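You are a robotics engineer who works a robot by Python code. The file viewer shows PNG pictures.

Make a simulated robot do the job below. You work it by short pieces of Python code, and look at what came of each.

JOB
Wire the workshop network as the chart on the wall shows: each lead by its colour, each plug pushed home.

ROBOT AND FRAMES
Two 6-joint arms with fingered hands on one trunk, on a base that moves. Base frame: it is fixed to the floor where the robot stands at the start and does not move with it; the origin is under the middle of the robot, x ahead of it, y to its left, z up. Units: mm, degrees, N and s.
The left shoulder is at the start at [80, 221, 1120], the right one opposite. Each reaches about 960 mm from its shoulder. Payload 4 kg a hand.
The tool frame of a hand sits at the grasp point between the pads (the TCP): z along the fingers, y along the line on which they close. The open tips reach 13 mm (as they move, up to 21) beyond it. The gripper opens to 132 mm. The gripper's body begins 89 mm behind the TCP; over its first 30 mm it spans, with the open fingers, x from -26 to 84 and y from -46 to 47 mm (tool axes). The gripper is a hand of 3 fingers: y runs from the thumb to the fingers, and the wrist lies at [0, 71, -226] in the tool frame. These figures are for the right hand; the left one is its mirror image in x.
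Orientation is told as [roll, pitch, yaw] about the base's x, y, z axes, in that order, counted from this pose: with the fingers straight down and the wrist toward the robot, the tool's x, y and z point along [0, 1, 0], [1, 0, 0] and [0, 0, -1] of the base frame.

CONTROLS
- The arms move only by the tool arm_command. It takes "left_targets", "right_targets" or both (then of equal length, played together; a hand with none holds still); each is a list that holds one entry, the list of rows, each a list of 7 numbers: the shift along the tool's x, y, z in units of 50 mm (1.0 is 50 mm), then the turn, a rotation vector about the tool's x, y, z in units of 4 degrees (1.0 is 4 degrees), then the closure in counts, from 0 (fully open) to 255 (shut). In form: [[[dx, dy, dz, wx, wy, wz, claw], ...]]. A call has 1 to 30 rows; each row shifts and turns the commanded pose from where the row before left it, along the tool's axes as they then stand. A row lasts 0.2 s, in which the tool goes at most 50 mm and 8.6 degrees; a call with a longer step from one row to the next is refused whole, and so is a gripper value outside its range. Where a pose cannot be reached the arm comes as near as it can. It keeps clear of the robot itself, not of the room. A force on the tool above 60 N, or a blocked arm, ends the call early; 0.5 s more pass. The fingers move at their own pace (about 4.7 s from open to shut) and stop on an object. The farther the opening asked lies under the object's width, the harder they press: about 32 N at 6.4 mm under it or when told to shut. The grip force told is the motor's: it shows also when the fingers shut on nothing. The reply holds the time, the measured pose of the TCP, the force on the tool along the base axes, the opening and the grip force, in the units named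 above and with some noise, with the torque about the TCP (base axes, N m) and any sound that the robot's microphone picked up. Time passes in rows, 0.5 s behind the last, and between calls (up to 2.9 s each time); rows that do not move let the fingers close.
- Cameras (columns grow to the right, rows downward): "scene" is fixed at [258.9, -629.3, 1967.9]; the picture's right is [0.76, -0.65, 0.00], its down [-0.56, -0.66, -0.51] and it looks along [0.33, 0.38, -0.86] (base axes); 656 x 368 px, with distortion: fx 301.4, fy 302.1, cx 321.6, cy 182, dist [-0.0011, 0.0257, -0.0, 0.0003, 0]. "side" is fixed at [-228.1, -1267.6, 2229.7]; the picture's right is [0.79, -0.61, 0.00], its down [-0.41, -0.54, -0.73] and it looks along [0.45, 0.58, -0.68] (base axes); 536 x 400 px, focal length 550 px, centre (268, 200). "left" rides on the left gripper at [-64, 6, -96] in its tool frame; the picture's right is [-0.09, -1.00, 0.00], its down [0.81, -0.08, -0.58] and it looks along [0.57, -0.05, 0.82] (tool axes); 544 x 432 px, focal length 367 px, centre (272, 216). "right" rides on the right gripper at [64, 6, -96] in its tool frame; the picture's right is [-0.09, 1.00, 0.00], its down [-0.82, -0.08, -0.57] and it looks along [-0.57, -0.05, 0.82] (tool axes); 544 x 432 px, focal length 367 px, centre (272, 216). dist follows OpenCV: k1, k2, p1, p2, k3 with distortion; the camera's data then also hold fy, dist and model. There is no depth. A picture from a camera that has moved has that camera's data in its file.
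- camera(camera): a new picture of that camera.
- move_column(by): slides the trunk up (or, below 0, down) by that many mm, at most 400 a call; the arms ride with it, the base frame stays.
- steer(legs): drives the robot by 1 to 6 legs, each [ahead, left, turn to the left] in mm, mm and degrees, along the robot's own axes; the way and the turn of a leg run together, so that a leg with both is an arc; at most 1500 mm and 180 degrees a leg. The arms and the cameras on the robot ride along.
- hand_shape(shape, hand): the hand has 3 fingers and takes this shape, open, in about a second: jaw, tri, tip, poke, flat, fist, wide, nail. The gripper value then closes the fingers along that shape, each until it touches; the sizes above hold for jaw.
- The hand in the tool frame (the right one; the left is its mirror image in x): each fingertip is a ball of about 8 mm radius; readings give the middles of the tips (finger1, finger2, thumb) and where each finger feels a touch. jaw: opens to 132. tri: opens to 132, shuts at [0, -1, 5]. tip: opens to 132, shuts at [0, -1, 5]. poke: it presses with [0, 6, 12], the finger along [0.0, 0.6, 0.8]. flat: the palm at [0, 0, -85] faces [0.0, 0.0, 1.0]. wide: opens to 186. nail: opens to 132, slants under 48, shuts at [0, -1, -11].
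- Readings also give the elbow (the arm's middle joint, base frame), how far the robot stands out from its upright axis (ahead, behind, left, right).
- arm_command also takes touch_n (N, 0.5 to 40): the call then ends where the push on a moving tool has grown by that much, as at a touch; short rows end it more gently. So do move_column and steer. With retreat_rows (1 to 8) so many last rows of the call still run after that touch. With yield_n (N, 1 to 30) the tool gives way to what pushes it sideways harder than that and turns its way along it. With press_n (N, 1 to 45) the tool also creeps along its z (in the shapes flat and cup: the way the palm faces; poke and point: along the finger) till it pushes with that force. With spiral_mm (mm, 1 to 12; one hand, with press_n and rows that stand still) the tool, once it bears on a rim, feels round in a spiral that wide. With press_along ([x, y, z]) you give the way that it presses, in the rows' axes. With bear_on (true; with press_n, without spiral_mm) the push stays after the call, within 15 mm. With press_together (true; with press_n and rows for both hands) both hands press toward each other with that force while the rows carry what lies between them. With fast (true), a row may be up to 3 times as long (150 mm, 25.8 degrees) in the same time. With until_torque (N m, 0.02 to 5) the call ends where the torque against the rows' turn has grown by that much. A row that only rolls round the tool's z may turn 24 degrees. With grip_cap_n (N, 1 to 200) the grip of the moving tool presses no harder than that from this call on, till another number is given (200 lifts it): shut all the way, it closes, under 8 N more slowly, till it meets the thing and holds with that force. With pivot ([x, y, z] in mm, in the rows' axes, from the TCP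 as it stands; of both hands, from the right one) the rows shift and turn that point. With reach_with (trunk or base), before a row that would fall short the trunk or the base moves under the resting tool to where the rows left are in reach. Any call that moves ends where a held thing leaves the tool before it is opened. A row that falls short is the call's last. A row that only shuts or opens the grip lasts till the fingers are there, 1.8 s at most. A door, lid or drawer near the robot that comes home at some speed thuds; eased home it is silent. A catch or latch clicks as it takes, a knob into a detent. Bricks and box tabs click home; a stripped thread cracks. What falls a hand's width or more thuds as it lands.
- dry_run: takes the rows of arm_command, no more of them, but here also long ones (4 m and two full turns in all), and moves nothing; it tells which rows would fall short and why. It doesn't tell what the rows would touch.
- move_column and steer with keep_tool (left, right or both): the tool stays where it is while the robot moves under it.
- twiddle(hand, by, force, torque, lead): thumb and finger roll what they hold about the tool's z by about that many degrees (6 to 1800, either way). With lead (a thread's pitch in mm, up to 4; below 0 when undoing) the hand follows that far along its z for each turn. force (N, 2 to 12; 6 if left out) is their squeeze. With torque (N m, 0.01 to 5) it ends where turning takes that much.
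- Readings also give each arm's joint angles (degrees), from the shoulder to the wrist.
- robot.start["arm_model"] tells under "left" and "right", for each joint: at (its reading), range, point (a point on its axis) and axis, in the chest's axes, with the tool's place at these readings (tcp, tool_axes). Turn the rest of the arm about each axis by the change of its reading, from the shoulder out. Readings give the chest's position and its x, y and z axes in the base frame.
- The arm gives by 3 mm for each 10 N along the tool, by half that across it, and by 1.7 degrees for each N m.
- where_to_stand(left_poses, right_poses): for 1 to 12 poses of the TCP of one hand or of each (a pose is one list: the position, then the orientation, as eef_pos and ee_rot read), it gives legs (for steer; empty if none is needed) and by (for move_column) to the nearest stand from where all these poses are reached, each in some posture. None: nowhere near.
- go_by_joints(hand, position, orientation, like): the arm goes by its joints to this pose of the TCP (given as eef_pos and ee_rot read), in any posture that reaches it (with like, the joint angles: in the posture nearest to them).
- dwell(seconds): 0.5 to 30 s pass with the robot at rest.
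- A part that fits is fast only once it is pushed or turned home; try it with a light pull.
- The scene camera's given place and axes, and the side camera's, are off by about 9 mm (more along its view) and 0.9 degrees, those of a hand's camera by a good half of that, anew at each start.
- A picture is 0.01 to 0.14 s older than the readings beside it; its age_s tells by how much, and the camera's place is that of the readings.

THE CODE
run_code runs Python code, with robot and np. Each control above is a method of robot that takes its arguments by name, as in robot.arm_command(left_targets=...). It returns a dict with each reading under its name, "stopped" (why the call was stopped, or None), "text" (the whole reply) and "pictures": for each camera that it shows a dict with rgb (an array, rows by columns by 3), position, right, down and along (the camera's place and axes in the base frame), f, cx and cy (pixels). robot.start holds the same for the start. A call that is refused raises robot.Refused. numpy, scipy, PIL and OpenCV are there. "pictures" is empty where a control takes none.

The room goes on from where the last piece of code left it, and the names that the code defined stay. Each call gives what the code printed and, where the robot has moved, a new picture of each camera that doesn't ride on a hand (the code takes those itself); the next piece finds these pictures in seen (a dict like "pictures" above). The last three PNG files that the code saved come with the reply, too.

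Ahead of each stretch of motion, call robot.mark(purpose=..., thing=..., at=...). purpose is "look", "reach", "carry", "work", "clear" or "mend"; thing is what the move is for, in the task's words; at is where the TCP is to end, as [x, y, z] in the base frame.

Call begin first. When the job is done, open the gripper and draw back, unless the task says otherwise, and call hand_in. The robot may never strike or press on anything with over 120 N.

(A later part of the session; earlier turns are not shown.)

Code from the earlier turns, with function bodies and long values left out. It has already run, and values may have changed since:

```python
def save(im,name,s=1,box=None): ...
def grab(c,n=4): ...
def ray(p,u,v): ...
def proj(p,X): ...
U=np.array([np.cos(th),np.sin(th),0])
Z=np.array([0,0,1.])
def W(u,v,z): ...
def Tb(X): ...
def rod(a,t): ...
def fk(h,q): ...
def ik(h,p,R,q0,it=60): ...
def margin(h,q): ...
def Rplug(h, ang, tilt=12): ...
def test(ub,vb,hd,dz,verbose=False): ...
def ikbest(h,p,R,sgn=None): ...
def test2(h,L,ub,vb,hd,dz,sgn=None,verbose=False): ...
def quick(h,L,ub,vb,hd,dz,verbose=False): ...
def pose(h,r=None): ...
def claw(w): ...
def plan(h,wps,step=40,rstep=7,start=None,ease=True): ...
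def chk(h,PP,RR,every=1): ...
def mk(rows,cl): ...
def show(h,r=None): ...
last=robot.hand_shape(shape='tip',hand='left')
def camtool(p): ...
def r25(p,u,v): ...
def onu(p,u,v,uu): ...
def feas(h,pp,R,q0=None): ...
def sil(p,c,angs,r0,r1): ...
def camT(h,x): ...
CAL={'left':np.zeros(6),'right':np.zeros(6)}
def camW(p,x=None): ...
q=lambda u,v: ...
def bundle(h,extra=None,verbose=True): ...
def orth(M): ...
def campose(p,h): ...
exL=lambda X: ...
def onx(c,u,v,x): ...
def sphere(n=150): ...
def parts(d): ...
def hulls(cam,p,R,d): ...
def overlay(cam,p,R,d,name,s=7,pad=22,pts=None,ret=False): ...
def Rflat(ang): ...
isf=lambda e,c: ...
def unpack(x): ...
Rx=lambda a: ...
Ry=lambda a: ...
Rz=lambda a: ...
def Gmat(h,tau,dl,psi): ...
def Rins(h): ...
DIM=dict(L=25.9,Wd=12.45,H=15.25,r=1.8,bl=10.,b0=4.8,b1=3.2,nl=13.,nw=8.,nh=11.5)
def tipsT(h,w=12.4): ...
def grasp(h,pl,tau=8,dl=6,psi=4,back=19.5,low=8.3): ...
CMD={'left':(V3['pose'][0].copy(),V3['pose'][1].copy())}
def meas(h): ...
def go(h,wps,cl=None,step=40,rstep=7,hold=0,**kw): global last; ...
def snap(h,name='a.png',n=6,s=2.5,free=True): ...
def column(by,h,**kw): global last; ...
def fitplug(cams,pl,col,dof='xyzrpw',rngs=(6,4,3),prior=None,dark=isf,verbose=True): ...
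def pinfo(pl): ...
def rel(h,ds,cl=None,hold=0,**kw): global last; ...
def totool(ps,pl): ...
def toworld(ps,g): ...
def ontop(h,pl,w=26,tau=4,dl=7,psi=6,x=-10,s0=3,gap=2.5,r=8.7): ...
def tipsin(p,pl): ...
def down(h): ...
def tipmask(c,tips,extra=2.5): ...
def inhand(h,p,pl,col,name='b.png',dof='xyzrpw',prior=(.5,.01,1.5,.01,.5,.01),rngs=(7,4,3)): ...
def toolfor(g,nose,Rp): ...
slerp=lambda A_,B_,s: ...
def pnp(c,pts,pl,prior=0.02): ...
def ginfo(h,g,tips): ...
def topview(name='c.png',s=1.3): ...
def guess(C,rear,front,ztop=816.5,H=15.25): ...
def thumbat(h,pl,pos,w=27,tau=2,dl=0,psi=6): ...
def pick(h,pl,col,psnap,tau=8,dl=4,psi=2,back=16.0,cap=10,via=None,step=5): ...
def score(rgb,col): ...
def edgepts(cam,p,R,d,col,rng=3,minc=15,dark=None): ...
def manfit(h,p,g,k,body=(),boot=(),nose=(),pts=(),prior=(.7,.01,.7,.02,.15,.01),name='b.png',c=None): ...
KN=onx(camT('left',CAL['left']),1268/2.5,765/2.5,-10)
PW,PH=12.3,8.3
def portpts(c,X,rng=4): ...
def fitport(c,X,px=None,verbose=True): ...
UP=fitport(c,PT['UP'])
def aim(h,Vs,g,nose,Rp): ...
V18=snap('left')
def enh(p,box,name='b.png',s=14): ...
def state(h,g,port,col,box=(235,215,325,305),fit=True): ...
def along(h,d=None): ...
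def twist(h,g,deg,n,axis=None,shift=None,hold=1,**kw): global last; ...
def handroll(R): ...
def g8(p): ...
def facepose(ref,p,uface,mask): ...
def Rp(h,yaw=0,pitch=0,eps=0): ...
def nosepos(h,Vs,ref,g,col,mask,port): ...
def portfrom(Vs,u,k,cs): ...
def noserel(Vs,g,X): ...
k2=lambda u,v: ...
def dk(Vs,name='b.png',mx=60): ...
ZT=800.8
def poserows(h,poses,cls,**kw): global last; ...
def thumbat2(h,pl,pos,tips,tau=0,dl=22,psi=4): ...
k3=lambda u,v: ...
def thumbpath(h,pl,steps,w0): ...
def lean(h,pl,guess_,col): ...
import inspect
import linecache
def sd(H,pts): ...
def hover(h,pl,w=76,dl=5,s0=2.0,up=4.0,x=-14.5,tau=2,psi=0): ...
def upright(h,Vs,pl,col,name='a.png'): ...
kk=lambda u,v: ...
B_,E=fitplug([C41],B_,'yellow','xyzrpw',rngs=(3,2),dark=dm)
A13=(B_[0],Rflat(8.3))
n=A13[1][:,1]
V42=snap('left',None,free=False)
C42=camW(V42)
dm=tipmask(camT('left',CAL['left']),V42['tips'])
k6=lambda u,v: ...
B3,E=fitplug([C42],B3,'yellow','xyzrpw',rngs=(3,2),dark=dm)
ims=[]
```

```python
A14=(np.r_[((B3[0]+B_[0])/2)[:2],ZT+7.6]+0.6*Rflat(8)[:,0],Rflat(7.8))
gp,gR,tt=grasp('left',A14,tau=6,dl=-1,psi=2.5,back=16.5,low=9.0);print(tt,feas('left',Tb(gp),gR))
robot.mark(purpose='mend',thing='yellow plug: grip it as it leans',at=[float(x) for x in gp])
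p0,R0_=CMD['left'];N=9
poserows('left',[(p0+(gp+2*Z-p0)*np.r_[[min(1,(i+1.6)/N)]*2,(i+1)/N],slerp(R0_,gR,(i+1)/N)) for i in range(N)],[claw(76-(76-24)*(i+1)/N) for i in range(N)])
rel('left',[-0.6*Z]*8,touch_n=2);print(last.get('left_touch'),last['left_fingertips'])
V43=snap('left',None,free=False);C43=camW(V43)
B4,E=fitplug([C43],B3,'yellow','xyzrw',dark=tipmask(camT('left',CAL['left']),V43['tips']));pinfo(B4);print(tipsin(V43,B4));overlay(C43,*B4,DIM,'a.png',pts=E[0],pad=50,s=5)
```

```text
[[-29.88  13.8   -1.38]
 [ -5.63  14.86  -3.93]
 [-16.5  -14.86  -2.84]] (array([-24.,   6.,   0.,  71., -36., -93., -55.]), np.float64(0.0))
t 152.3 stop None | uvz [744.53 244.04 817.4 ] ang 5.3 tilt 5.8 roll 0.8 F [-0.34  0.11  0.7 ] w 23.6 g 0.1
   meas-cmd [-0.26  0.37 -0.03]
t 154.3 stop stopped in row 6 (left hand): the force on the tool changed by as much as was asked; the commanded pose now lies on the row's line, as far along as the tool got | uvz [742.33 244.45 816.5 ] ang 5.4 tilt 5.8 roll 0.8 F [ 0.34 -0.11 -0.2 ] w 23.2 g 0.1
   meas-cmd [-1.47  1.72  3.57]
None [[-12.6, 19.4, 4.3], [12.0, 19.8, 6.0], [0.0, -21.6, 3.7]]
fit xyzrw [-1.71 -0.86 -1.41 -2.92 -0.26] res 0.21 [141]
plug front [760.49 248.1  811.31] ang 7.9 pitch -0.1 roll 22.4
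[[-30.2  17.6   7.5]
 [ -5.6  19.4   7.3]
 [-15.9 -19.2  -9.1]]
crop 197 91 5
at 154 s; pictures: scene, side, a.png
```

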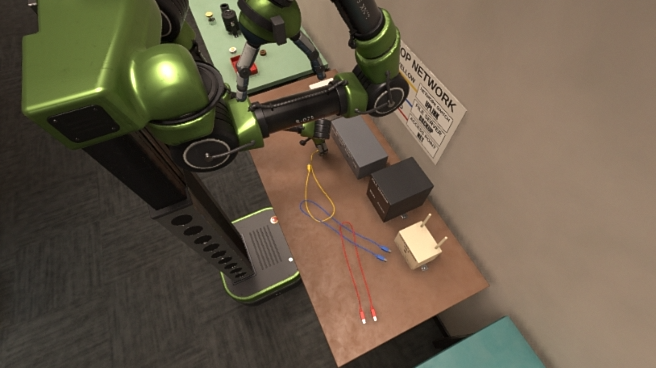

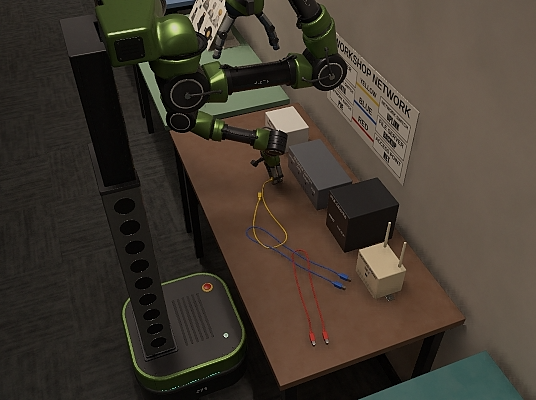

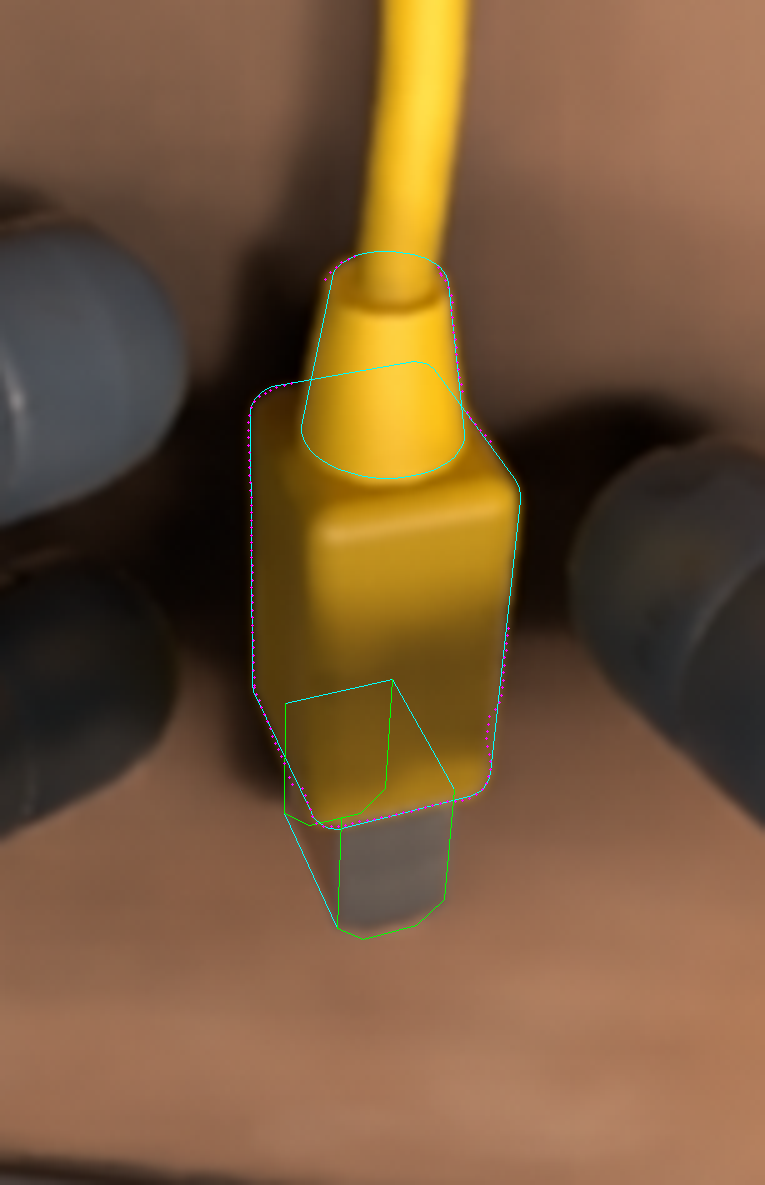

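```python
CMD['left']=(CMD['left'][0]+W(1,-.7,-.7),CMD['left'][1])
rel('left',[],cl=255,hold=4,grip_cap_n=6);print(last.get('left_touch'),last['left_fingertips'])
V44=snap('left',None,free=False)
g=inhand('left',V44,totool(V43['pose'],B4),'yellow',name='a.png',rngs=(5,3,2),prior=(.3,.01,.5,.01,.2,.01))
save(V44['rgb'],'b.png',6,(180,110,380,290))
```

```text
t 155.8 stop None | uvz [742.29 244.23 816.6 ] ang 5.4 tilt 5.9 roll 0.9 F [-0.18 -0.47  0.3 ] w 7.8 g 5.2
   meas-cmd [-1.03  0.55  0.78]
[[-10.1, 5.7, 4.8], [10.5, 4.6, 5.3], [0.7, -7.0, 4.8]] [[-11.7, 12.0, 5.2], [12.2, 10.9, 5.6], [0.2, -13.9, 4.0]]
fit xyzrpw [ 1.79 -1.08  1.41 16.23 -1.28 -2.73] res 0.22 [60]
in hand: front [18.08 -2.27  9.15] psi,tau,delta [5.75 7.32 5.57] 
tips in plug frame [[-31.2, 11.5, 1.3], [-7.4, 12.8, -1.5], [-17.3, -12.9, -3.9]]
crop 229 122 7
at 156 s; pictures: scene, side, a.png, b.png
```

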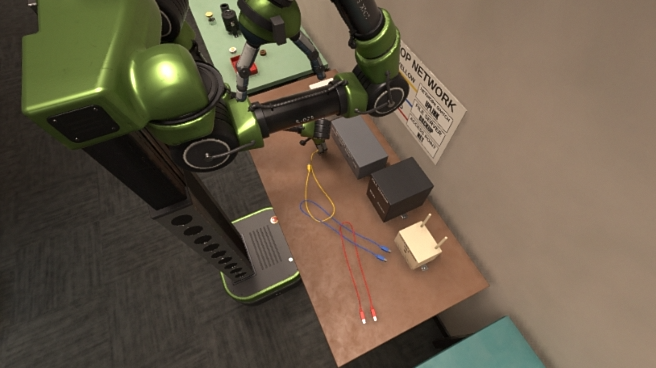

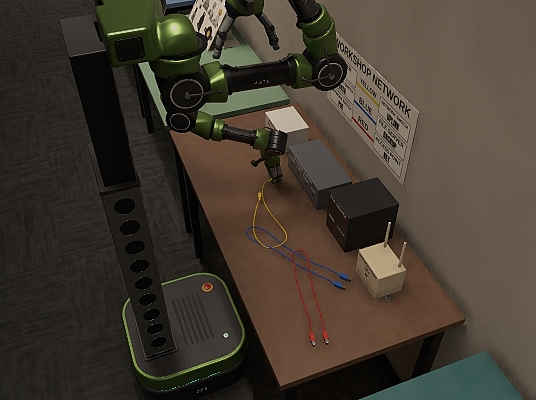

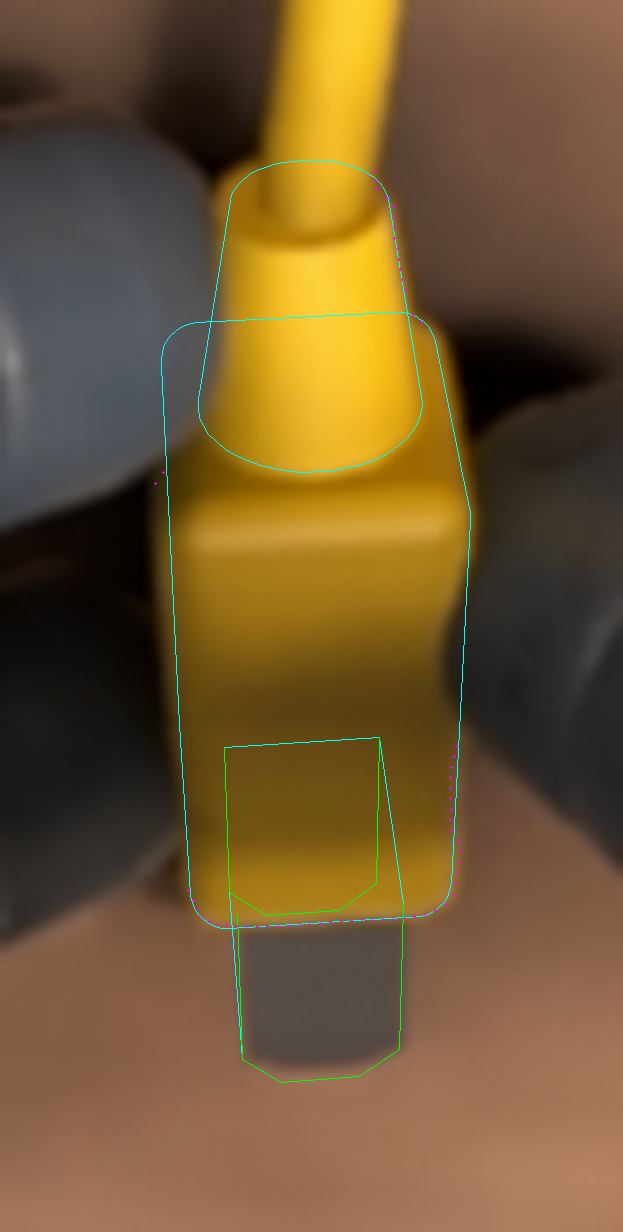

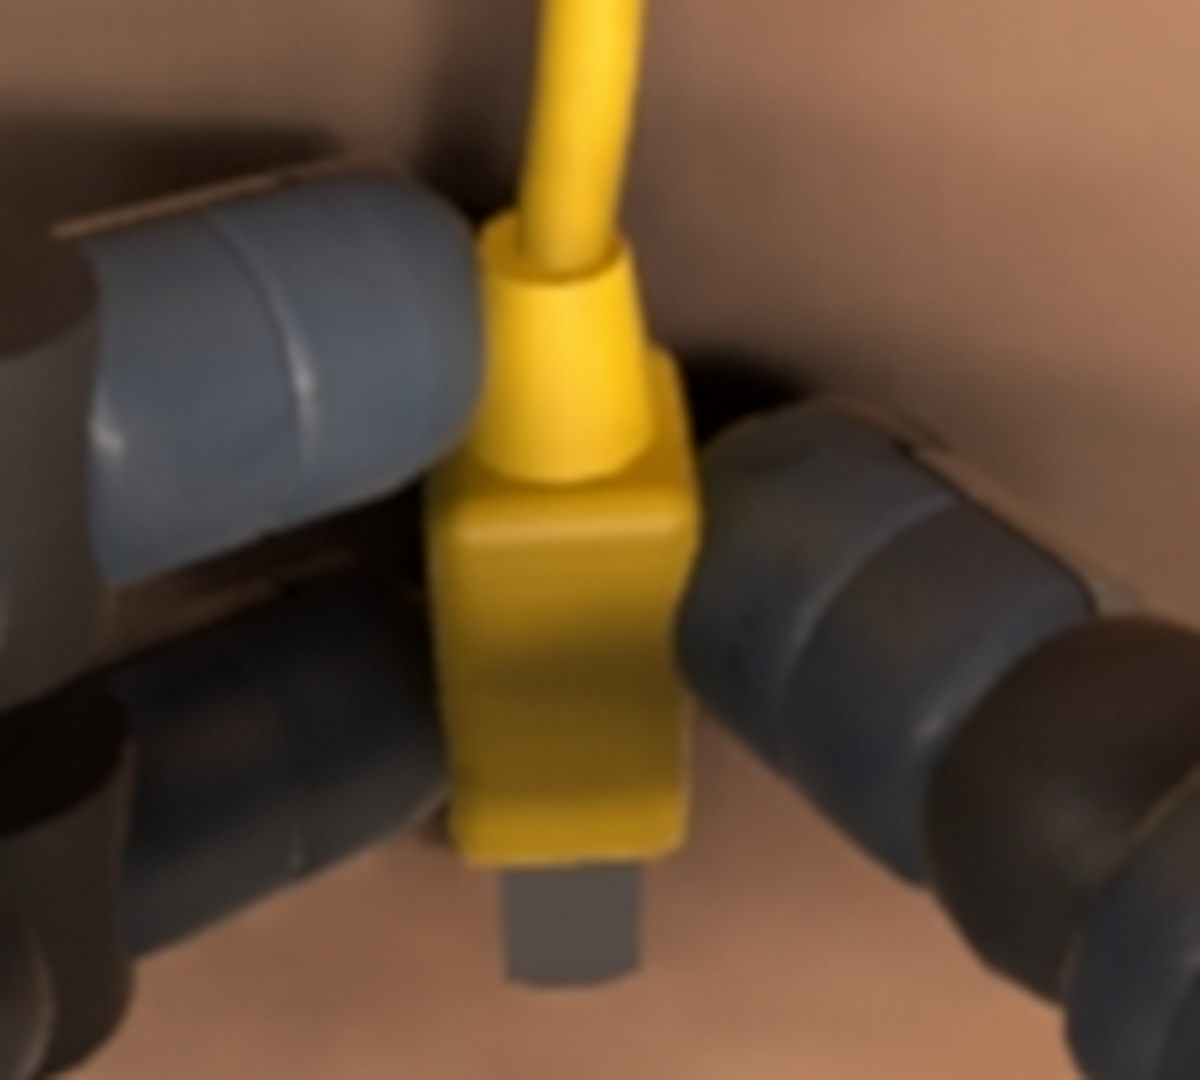

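```python
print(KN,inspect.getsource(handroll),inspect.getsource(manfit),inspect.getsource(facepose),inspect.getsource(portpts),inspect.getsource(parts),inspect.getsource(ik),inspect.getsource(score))
g=(np.array([18.1,-2.4,9.2]),Gmat('left',7,3,5).T)
def feasz(h,p,R,dz,q0=None):
    c=np.array(last['chest position'])+dz*Z;Rc=np.array(last['chest axes']).T
    q_,e=ik(h,Rc.T@(p-c),Rc.T@R,last[h+'_joint angles'] if q0 is None else q0,it=150);return q_.round(0),round(e,3)
for pit,eps in ((0,3),(3,1),(4,0)):
    p,R=toolfor(g,UP+[-4,0,0],Rp('left',0,pit,eps));print(pit,eps,Tb(p),'knuckle',(p+R@KN)[2]-9.4,handroll(R),[feasz('left',p,R,dz) for dz in (0,-40,-60,-120)])
print([feasz('left',CMD['left'][0],CMD['left'][1],dz) for dz in (0,-40,-60,-120)])
print([(j['range']) for j in robot.start['arm_model']['left']['joints']] if 'joints' in robot.start['arm_model']['left'] else robot.start['arm_model']['left'])
```

```text
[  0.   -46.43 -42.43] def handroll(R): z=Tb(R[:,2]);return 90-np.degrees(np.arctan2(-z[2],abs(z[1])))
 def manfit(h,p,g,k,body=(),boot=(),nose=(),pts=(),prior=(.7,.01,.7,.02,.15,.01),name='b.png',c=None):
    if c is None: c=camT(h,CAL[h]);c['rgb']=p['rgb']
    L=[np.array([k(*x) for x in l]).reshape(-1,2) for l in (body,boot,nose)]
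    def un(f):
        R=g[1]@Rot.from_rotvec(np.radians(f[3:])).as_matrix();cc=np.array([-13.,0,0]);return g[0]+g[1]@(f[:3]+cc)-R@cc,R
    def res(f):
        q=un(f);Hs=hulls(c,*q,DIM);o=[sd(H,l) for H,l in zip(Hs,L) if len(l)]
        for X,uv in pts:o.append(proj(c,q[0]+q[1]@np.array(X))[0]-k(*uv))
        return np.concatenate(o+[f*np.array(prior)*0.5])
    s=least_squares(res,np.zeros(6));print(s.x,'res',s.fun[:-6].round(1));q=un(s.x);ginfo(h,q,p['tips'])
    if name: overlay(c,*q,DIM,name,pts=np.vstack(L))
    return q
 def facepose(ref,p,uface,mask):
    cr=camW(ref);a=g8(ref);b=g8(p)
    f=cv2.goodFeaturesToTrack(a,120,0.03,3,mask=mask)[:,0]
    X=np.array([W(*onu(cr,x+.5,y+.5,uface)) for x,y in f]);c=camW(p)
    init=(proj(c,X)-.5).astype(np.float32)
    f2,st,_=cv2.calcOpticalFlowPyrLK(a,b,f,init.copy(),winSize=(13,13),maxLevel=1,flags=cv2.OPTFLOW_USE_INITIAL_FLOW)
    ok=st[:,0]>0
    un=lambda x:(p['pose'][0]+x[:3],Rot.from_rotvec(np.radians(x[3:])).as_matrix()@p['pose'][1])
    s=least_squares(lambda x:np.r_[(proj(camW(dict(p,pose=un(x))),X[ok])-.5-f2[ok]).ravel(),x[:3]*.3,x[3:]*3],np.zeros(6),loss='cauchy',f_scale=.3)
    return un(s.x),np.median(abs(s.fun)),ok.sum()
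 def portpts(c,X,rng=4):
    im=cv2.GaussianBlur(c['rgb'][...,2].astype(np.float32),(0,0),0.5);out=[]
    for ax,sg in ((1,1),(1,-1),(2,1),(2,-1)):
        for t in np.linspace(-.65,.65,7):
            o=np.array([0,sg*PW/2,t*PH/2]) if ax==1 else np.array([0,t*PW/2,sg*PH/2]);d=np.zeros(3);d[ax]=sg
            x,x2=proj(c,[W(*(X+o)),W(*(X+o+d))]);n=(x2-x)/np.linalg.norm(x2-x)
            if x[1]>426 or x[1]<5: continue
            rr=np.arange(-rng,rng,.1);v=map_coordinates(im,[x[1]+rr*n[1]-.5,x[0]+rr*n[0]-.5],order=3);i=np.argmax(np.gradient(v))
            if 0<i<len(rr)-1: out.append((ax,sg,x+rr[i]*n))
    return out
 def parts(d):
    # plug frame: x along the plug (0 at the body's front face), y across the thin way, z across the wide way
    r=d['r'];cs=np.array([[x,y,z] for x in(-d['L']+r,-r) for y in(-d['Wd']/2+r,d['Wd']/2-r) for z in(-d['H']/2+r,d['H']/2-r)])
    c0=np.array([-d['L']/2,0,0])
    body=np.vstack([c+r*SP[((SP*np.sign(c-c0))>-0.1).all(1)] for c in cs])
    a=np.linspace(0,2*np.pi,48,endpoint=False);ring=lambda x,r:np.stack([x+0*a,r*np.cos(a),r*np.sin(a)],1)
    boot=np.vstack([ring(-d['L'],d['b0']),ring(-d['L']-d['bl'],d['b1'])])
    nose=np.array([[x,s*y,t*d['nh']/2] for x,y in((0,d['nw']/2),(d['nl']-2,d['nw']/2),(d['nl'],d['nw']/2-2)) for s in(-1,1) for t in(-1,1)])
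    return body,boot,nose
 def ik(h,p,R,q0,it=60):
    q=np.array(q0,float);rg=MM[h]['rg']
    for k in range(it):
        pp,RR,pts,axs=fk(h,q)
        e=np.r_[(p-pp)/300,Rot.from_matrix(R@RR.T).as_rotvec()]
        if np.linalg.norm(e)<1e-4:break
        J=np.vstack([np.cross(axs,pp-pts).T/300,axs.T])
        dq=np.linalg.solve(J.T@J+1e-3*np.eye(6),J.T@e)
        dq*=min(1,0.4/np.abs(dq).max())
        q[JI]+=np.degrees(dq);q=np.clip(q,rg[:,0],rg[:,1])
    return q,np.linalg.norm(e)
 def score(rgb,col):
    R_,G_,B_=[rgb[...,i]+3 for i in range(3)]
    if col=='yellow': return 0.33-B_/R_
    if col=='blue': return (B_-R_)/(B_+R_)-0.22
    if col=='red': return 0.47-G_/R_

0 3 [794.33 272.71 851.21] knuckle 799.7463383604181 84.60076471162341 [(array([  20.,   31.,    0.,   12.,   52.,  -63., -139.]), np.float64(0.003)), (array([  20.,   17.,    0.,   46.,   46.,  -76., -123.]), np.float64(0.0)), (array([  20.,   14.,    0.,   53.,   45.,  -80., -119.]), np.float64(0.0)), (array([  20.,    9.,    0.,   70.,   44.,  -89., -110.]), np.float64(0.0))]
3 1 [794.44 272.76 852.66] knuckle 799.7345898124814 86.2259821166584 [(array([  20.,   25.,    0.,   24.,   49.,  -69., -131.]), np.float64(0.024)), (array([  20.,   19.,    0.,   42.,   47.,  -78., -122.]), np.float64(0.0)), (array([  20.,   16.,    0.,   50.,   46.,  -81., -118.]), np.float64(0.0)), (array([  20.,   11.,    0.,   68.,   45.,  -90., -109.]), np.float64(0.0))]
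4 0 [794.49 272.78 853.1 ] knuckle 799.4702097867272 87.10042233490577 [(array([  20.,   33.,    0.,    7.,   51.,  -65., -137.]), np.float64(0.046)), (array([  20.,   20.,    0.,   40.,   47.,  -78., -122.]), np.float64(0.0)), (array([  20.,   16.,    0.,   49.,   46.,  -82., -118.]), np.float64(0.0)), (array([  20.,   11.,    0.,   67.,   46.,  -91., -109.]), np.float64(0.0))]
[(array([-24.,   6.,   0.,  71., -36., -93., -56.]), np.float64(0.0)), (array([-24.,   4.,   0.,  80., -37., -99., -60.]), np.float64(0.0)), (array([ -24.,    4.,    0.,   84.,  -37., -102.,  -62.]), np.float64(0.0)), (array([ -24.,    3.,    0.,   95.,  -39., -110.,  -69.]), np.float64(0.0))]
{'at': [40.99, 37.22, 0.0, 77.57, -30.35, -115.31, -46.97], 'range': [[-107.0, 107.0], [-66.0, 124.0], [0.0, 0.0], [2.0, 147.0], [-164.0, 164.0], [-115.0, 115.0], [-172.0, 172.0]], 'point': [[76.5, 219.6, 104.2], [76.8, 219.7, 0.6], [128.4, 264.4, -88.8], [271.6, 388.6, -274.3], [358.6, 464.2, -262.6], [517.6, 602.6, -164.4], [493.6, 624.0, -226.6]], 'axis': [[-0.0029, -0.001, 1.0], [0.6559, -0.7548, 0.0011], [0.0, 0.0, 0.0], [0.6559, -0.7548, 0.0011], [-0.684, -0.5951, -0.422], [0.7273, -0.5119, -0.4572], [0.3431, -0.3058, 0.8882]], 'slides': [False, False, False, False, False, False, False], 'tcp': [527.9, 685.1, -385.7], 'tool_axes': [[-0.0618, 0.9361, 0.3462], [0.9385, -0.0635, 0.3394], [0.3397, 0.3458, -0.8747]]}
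at 156 s; pictures: none, as the robot has not moved
```

```python
def entry(h,g,port,d,eps=1,clear=801.8,yaw=0):
    for pit in np.arange(0,14,.25):
        p,R=toolfor(g,port+[d,0,0],Rp(h,yaw,pit,eps))
        if (p+R@KN)[2]-9.4>=clear:break
    return pit,p,R
pit,p1,R1=entry('left',g,UP+[0,0,2],-8,eps=2,clear=804);print(pit,Tb(p1),handroll(R1))
robot.mark(purpose='carry',thing='yellow lead, first plug: to switch UPLINK',at=[float(x) for x in p1])
p0,Ra=CMD['left'];pm=W(762,256,856)
go('left',[(p0+14*Z,Ra),(pm,slerp(Ra,R1,.45))],step=12,rstep=7.5)
column(-42,'left',keep_tool='left')
wp=[(p1,R1)]
rows,PP,RR=plan('left',wp,8,7,start=CMD['left']);t=robot.dry_run(left_targets=mk(rows[:30],255))['text'];print(t)
if t.startswith('every'):
    go('left',wp,step=8)
    V45=snap('left','a.png');print(last['left_fingertips'],last.get('left_touch'))
    g1=inhand('left',V45,(g[0],Gmat('left',7,-2,5).T),'yellow',rngs=(4,2))
```

```text
5.25 [790.59 272.73 856.04] 84.95687951841425
t 158.4 stop None | uvz [761.37 254.21 856.1 ] ang 7.3 tilt 3.7 roll 38.7 F [ 0.22 -0.77 -0.9 ] w 7.8 g 5.6
   meas-cmd [-0.33 -1.39 -0.61] [ 0.05 -0.09  0.26]
t 159.7 stop None | uvz [760.48 255.1  855.7 ] ang 7.4 tilt 3.7 roll 38.6 F [ 0.56 -0.15 -1.3 ] w 7.8 g 6.5
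   meas-cmd [-1.04 -0.69 -0.72] [-733.0, 107.0]
every row is in reach
left fingertips at the last pose, as now bent (base frame): [[822.0, 38.0, 868.0], [845.0, 33.0, 867.0], [834.0, 39.0, 842.0]]
t 161.7 stop None | uvz [791.22 272.3  855.9 ] ang 6.9 tilt -0.0 roll 85.0 F [ 0.11 -0.38 -0.6 ] w 9.8 g 6.3
   meas-cmd [ 1.41  0.04 -0.24] [-0.    0.02  0.14]
[[-11.7, 12.0, 5.2], [12.5, 12.6, 5.3], [-0.6, -12.6, 2.8]] [[-11.8, 5.8, 5.1], [10.7, 5.3, 5.1], [1.3, -5.8, 3.2]]
fit xyzrpw [-0.41  0.52 -0.98 -4.05 -0.81 -1.25] res 0.16 [90]
in hand: front [17.8  -2.09  8.38] psi,tau,delta [6.77 7.39 2.14] 
tips in plug frame [[-31.1, 10.6, 1.2], [-7.3, 14.0, -1.8], [-17.7, -12.5, -3.6]]
crop 227 122 7
at 162 s; pictures: scene, side, a.png, b.png
```

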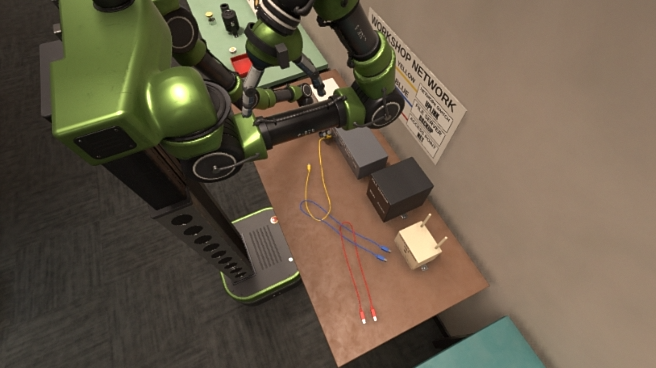

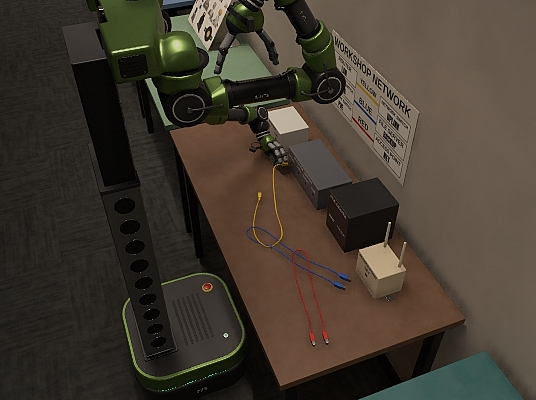

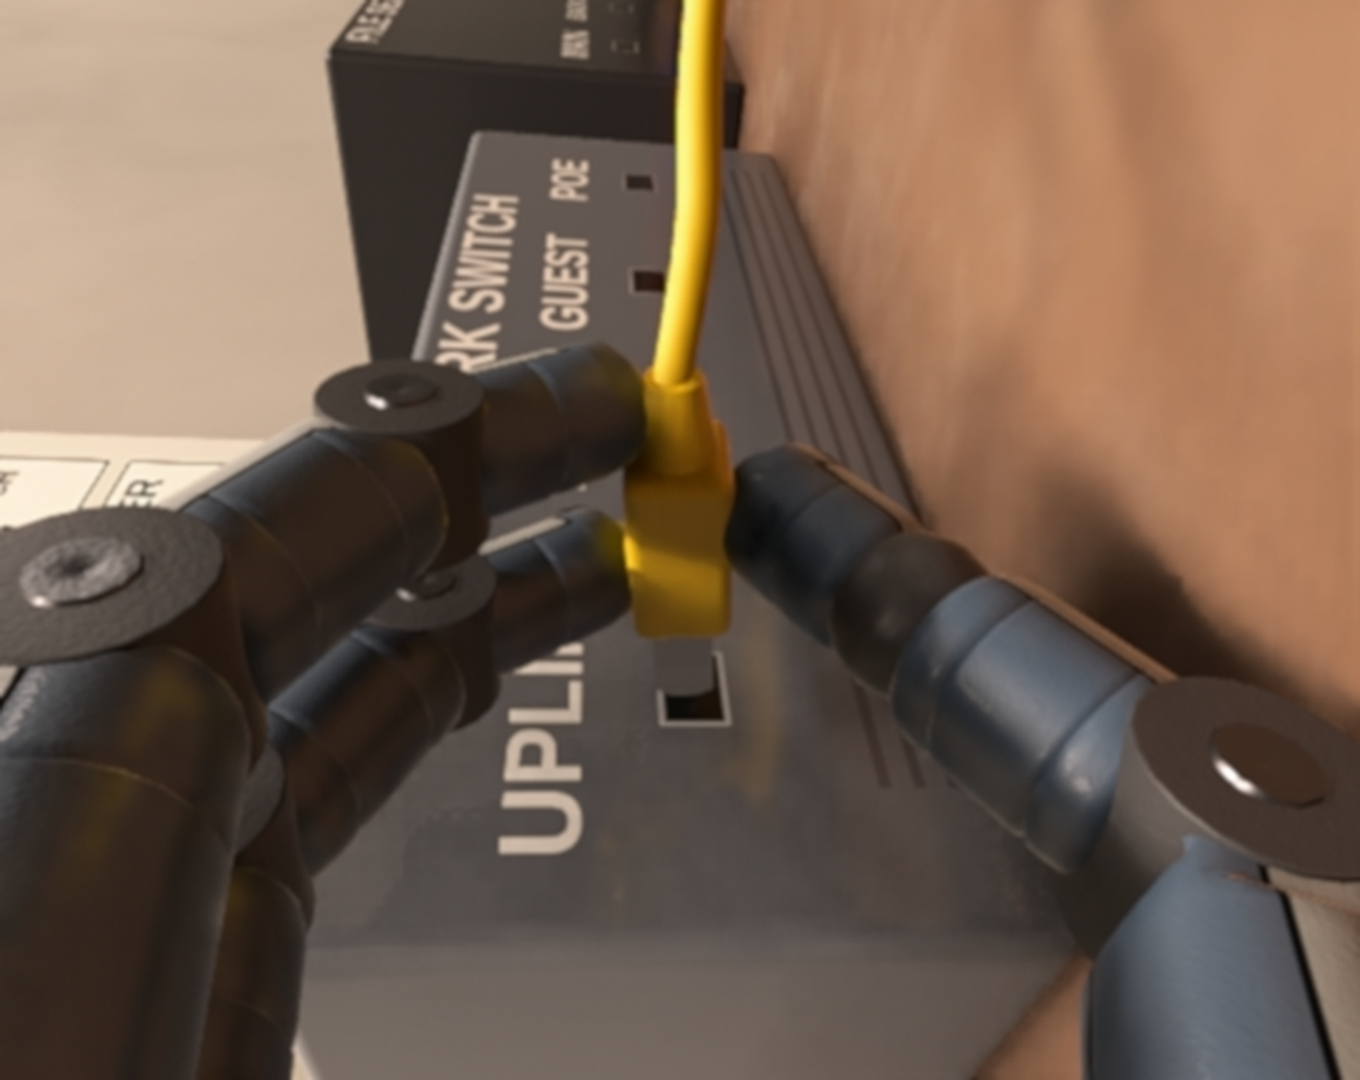

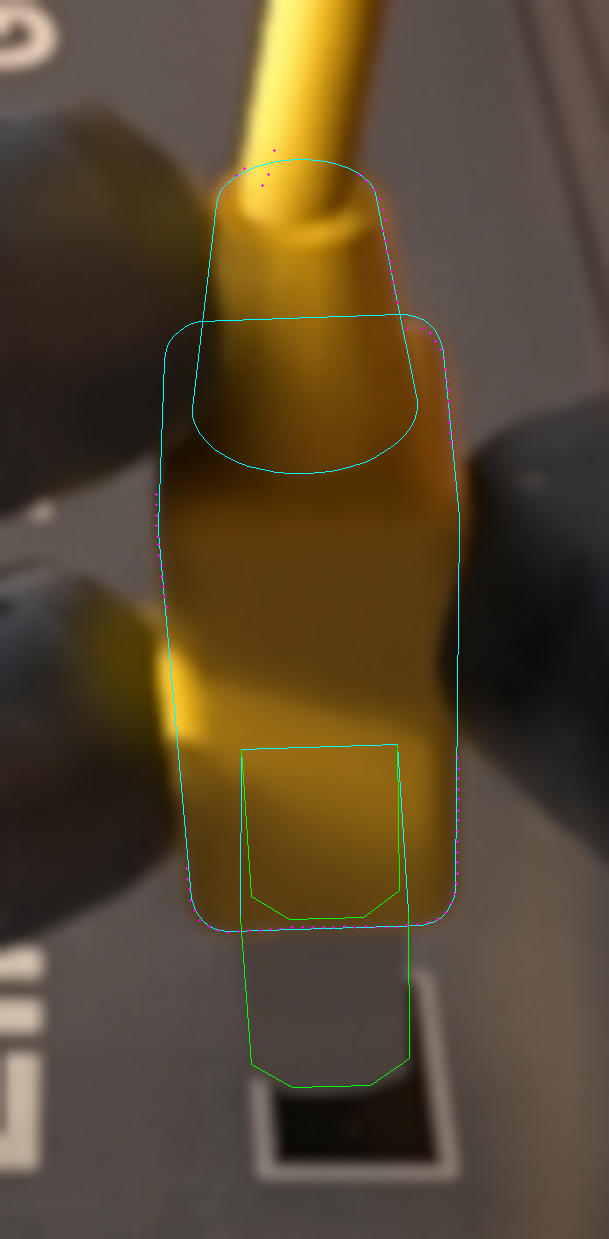

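```python
print(PW,PH)
def slide(h,g,d):
    "move an in-hand estimate d mm along the camera's ray"
    o=camT(h,CAL[h])['position'];r=g[0]+5*g[1][:,0]-o;return g[0]+d*r/np.linalg.norm(r),g[1]
V45['rgb']=grab('left',16)['rgb'];C45=camW(V45)
for px in ((640,182),(650,280),(692,690)): 
    try: fitport(C45,UP,px)
    except Exception as e: print(e)
for d in (0,1,2): noserel(V45,slide('left',g1,d),UP)
def zoom(Vs,box,name='a.png',s=14,mx=None):
    im=Vs['rgb'][box[1]:box[3],box[0]:box[2]];mx=mx or np.percentile(im,99.5);mn=im.min()
    save(((im-mn)/(mx-mn)).clip(0,1)**.8*255,name,s);return lambda u,v:(box[0]+u/s,box[1]+v/s)
kz=zoom(V45,(240,235,315,315))
print((V45['pose'][0]+V45['pose'][1]@KN)[2]-9.4)
```

```text
12.3 8.3
port [830.58  58.98 849.85] size [np.float64(11.46), np.float64(8.22)]
port [830.58 128.3  849.61] size [np.float64(11.15), np.float64(8.5)]
port [830.58 264.83 849.51] size [np.float64(13.43), np.float64(8.73)]
plug front [809.96 266.8  853.09] ang -0.1 pitch -7.2 roll 87.1
nose-port [-7.72  0.79  1.82]
plug front [810.69 266.12 852.97] ang -0.1 pitch -7.2 roll 87.1
nose-port [-6.99  0.11  1.7 ]
plug front [811.41 265.45 852.85] ang -0.1 pitch -7.2 roll 87.1
nose-port [-6.26 -0.56  1.58]
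803.9724879207637
at 162 s; pictures: a.png
```

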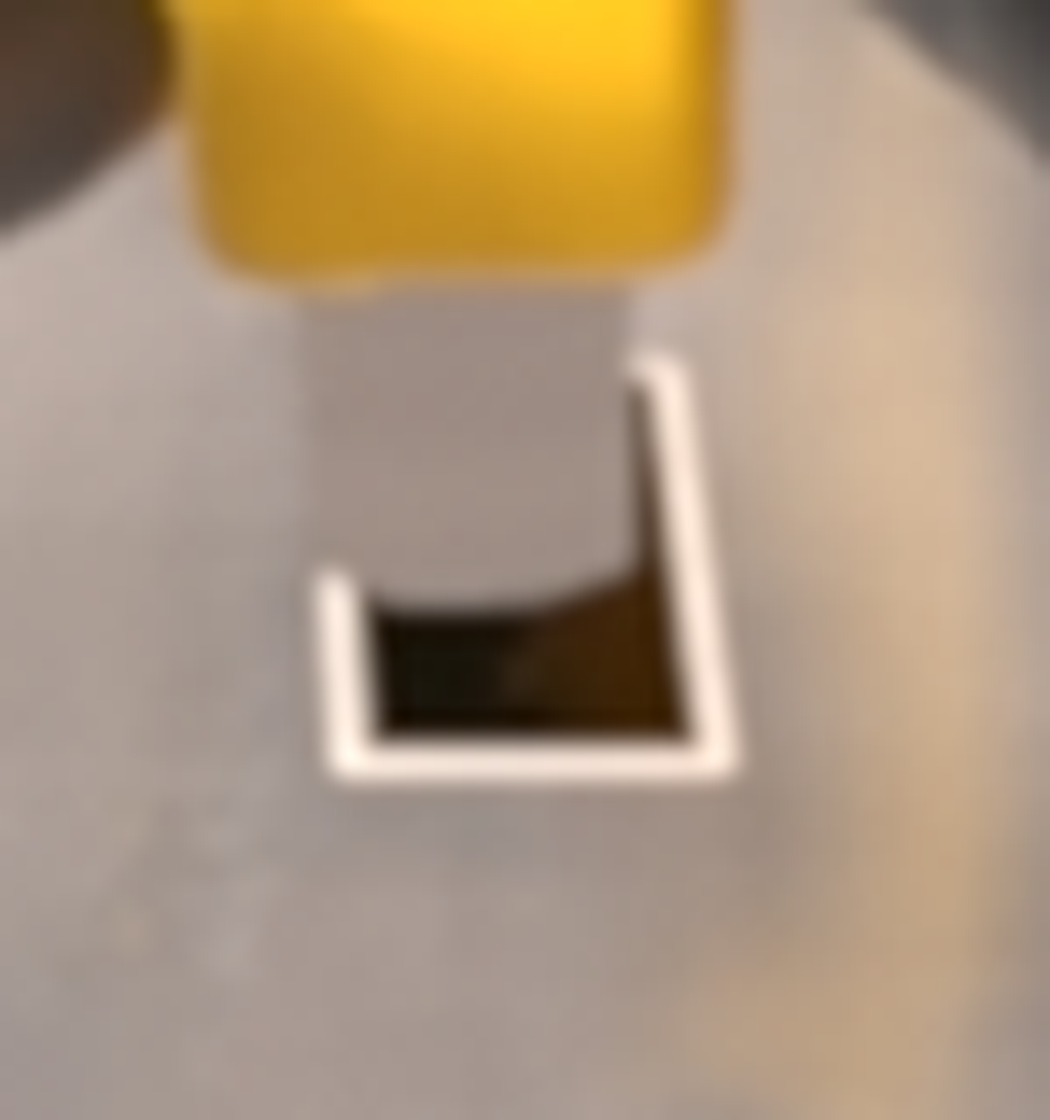

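```python
for u_ in (830.6,829.6,828.6):
    print(u_,[onu(C45,*kz(*x),u_)[1:].round(2).tolist() for x in [(378,738),(697,738),(642,388),(351,760),(720,760),(661,370)]])
    print([fitport(C45,[u_,0,0],px,verbose=False)[1:].round(2) for px in ((640,182),(650,280))])
w=toworld(V45['pose'],g1)
print([((proj(C45,w[0]+w[1]@np.array(x))[0]-[240,235])*14).round(0) for x in [(11,4,-5.75),(13,2,-5.75),(13,-2,-5.75),(11,-4,-5.75),(3,4,-5.75),(3,-4,-5.75)]])
m18=np.zeros((432,544),np.uint8);m18[50:135,190:265]=1;m18[262:350,190:240]=1;m18[280:330,330:400]=1
ps,e,n_=facepose(V18,V45,830.6,m18);print(Tb(ps[0]),Tb(V45['pose'][0]),e,n_)
```

```text
830.6 [[271.34, 853.65], [271.33, 845.04], [259.0, 845.31], [272.06, 854.41], [272.05, 844.5], [258.31, 844.69]]
[array([ 58.92, 849.85]), array([128.25, 849.6 ])]
829.6 [[272.1, 853.78], [272.09, 845.25], [259.87, 845.52], [272.81, 854.54], [272.81, 844.71], [259.19, 844.91]]
[array([ 61.6 , 850.01]), array([130.31, 849.77])]
828.6 [[272.86, 853.92], [272.85, 845.46], [260.74, 845.73], [273.57, 854.66], [273.56, 844.93], [260.06, 845.12]]
[array([ 64.28, 850.18]), array([132.36, 849.94])]
[array([320., 546.]), array([402., 593.]), array([559., 587.]), array([637., 535.]), array([305., 336.]), array([635., 324.])]
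[792.59 271.94 855.57] [791.3  272.75 855.92] 0.17159761482898261 94
at 162 s; pictures: none, as the robot has not moved
```

```python
V45['pose']=(W(792.4,272.7,855.9),V45['pose'][1]);C45=camW(V45)
def tipfix(h,Vs,g,px):
    "shift the in-hand estimate so that the near edge of the nose's tip lies on this pixel"
    c=camT(h,CAL[h]);P=g[0]+g[1]@np.array([13,0,-5.75]);o,d=ray(c,*px);d=d/np.linalg.norm(d);Q=o+d*np.linalg.norm(P-o);print('tip shift',Q-P);return g[0]+Q-P,g[1]
g=tipfix('left',V45,slide('left',g1,1.5),kz(470,610));noserel(V45,g,UP)
p,R=aim('left',V45,g,UP+[-2,0,0.2],Rp('left',0,8.2,1.5));print(Tb(p-CMD['left'][0]),(toolfor(g,UP,Rp('left',0,8.2,1.5))[0]+R@KN)[2]-9.4)
robot.mark(purpose='work',thing='yellow lead, first plug: push home in switch UPLINK',at=[float(x) for x in p+14*U])
p0,Ra=CMD['left']
poserows('left',[((p0+p)/2,slerp(Ra,R,.5)),(p,R)]+[(p+(i+1)*W(1,0,-.05),R) for i in range(9)],255,touch_n=5)
print(last['left_fingertips'],last.get('left_touch'),Tb(last['left_wrist_torque']))
V46=snap('left',None,n=12,free=False);g2=inhand('left',V46,g1,'yellow',rngs=(3,2));noserel(V46,g,UP);kz=zoom(V46,(240,235,315,315))
```

```text
tip shift [ 0.46  0.22 -0.43]
plug front [812.56 266.19 853.15] ang -0.1 pitch -7.2 roll 87.1
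nose-port [-5.12  0.18  1.88]
[ 3.17 -0.23 -1.23] 801.5582048589571
t 164.2 stop None | uvz [800.75 271.72 855.5 ] ang 7.1 tilt -1.2 roll 86.2 F [-4.56  0.66 -0.1 ] w 10.2 g 6.2
   meas-cmd [-0.83 -0.54  0.81]
[[-11.7, 12.0, 5.2], [11.7, 10.8, 5.0], [-0.6, -12.6, 2.8]] [[-10.3, 6.2, 5.8], [10.6, 5.2, 4.8], [0.9, -7.4, 3.2]] [-0.02 -0.01  0.  ]
fit xyzrpw [-0.27 -0.56 -0.04 -0.1   1.1  -0.51] res 0.13 [85]
in hand: front [17.5  -2.75  8.08] psi,tau,delta [7.27 6.28 2.1 ] 
tips in plug frame [[-30.9, 11.0, 0.9], [-7.7, 12.8, -1.9], [-17.2, -11.9, -3.6]]
crop 229 121 7
plug front [822.07 265.45 852.24] ang -0.1 pitch -8.2 roll 88.7
nose-port [ 4.36 -0.56  0.74]
at 164 s; pictures: scene, side, b.png, a.png
```

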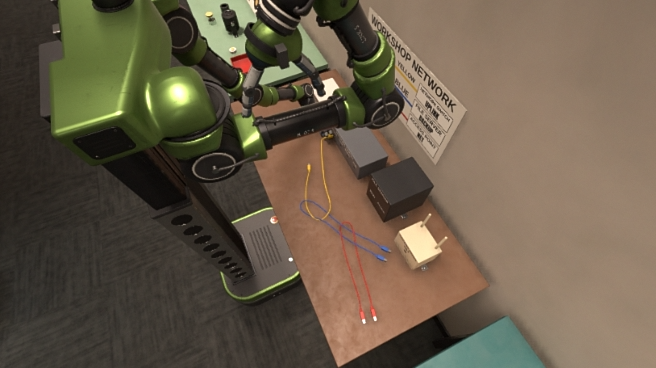

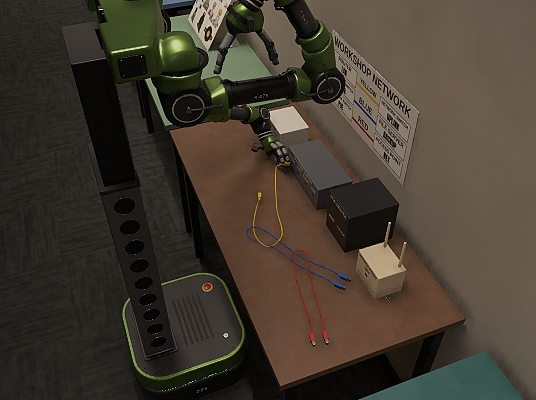

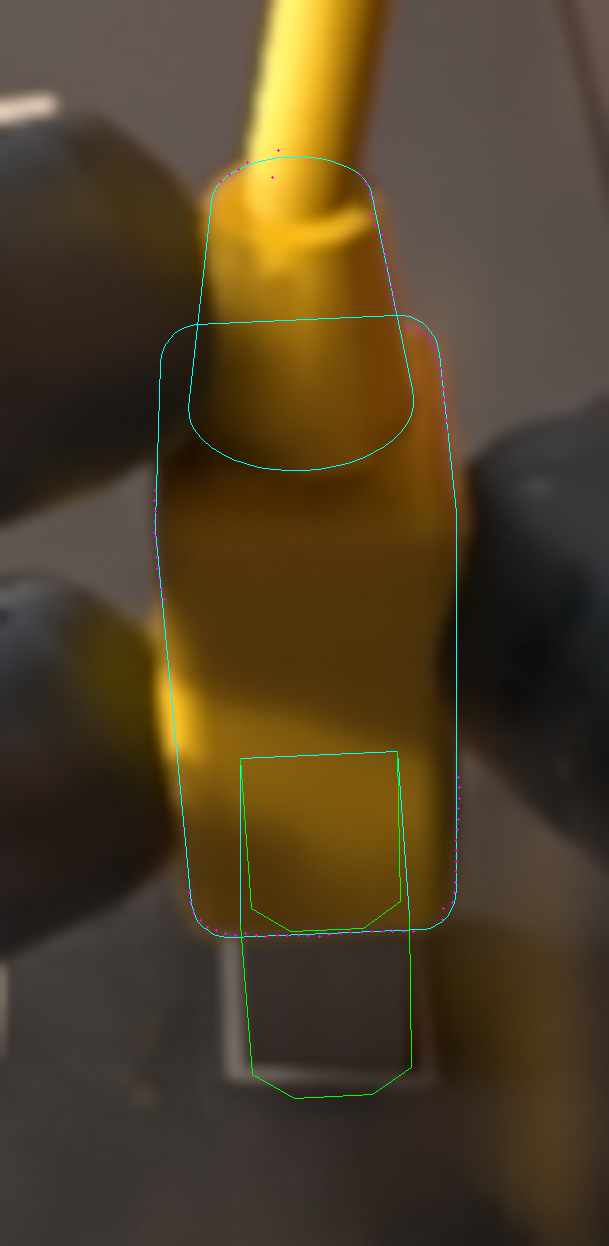

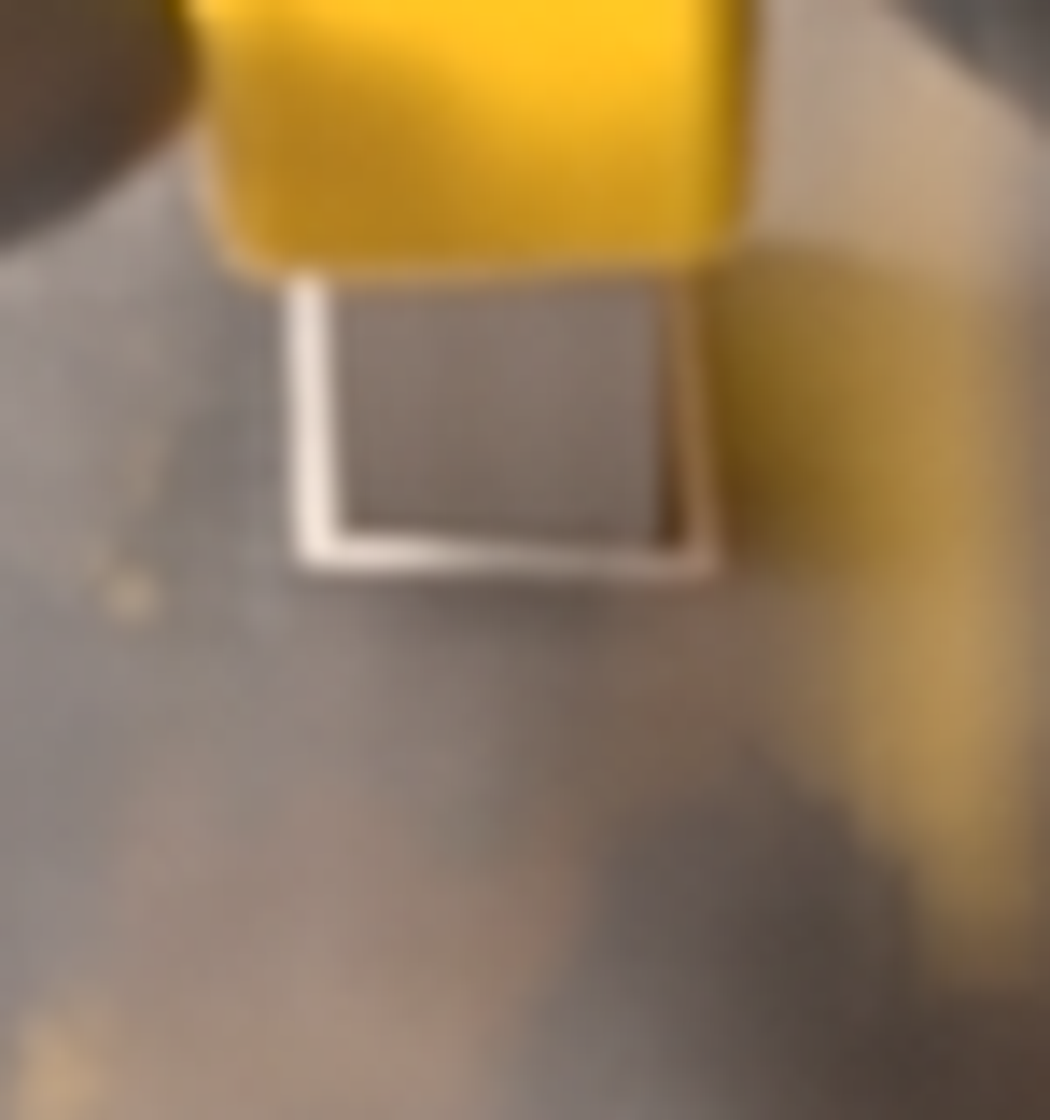

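```python
m45=np.zeros((432,544),np.uint8);m45[55:135,175:262]=1;m45[275:350,192:240]=1;m45[295:325,340:385]=1
ps,e,n_=facepose(V45,V46,830.6,m45);print(Tb(ps[0]),Tb(V46['pose'][0]),Tb(CMD['left'][0]),e,n_)
V46['pose']=ps;C46=camW(V46)
gg=(g[0]+g2[0]-g1[0],g2[1]);noserel(V46,g,UP);noserel(V46,gg,UP)
print([onu(C46,*kz(*x),830.6)[1:].round(2).tolist() for x in [(322,550),(700,566),(343,530),(655,548),(680,548),(500,537),(500,572)]])
print(V46['rgb'][268:279,259:293,2].round(0).astype(int))
```

```text
[801.55 272.24 854.88] [801.94 271.96 855.17] [802.76 272.5  854.36] 0.09751119478729464 118
plug front [821.69 265.75 851.96] ang -0.0 pitch -8.1 roll 88.7
nose-port [ 3.99 -0.24  0.46]
plug front [821.33 266.06 851.33] ang 1.1 pitch -8.6 roll 88.6
nose-port [ 3.61  0.31 -0.27]
[[272.95, 854.5], [273.0, 844.94], [272.28, 853.95], [272.48, 846.05], [272.45, 845.41], [272.32, 849.98], [273.43, 850.04]]
[[47 60 86 96 77 49 39 39 40 39 39 38 37 37 37 37 37 38 38 38 38 37 36 36 37 36 36 31 19 17 22 19 10  8]
 [48 61 87 98 78 50 38 38 39 38 39 37 37 36 36 36 37 37 38 38 37 36 36 36 36 36 36 30 18 16 23 20 11  8]
 [50 61 86 98 80 51 38 38 38 38 38 38 36 36 36 36 36 36 37 37 37 36 35 36 35 34 35 29 16 15 22 21 13  9]
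 [50 60 86 99 82 52 36 35 36 37 37 36 36 35 35 36 36 36 37 37 36 35 35 34 34 34 34 29 16 13 23 24 16 10]
 [50 58 83 99 84 56 41 39 39 39 39 37 35 34 34 34 34 34 34 34 33 33 32 31 32 33 32 27 15 14 25 26 18 12]
 [51 57 81 99 91 75 69 67 65 63 60 56 52 48 45 43 41 40 38 37 35 34 33 32 32 34 33 27 18 18 29 30 21 14]
 [53 56 74 91 92 88 88 87 85 82 79 74 69 64 60 57 54 52 50 48 47 45 43 41 41 42 41 36 32 32 37 36 26 17]
 [52 52 58 67 69 70 71 71 69 67 65 62 59 56 53 51 49 48 47 46 46 45 44 43 44 46 46 45 42 41 41 38 28 22]
 [51 49 47 48 48 47 47 46 45 44 41 40 39 38 37 36 35 35 35 35 36 35 34 34 36 38 38 38 37 35 34 31 27 25]
 [52 50 48 47 46 45 44 42 41 39 38 36 34 34 33 32 32 31 30 30 29 29 28 29 30 31 32 31 30 30 29 29 28 28]
 [54 52 50 49 48 47 46 44 43 41 39 38 36 35 34 33 33 32 32 31 30 29 29 29 30 31 31 30 30 30 31 31 30 30]]
at 164 s; pictures: none, as the robot has not moved
```

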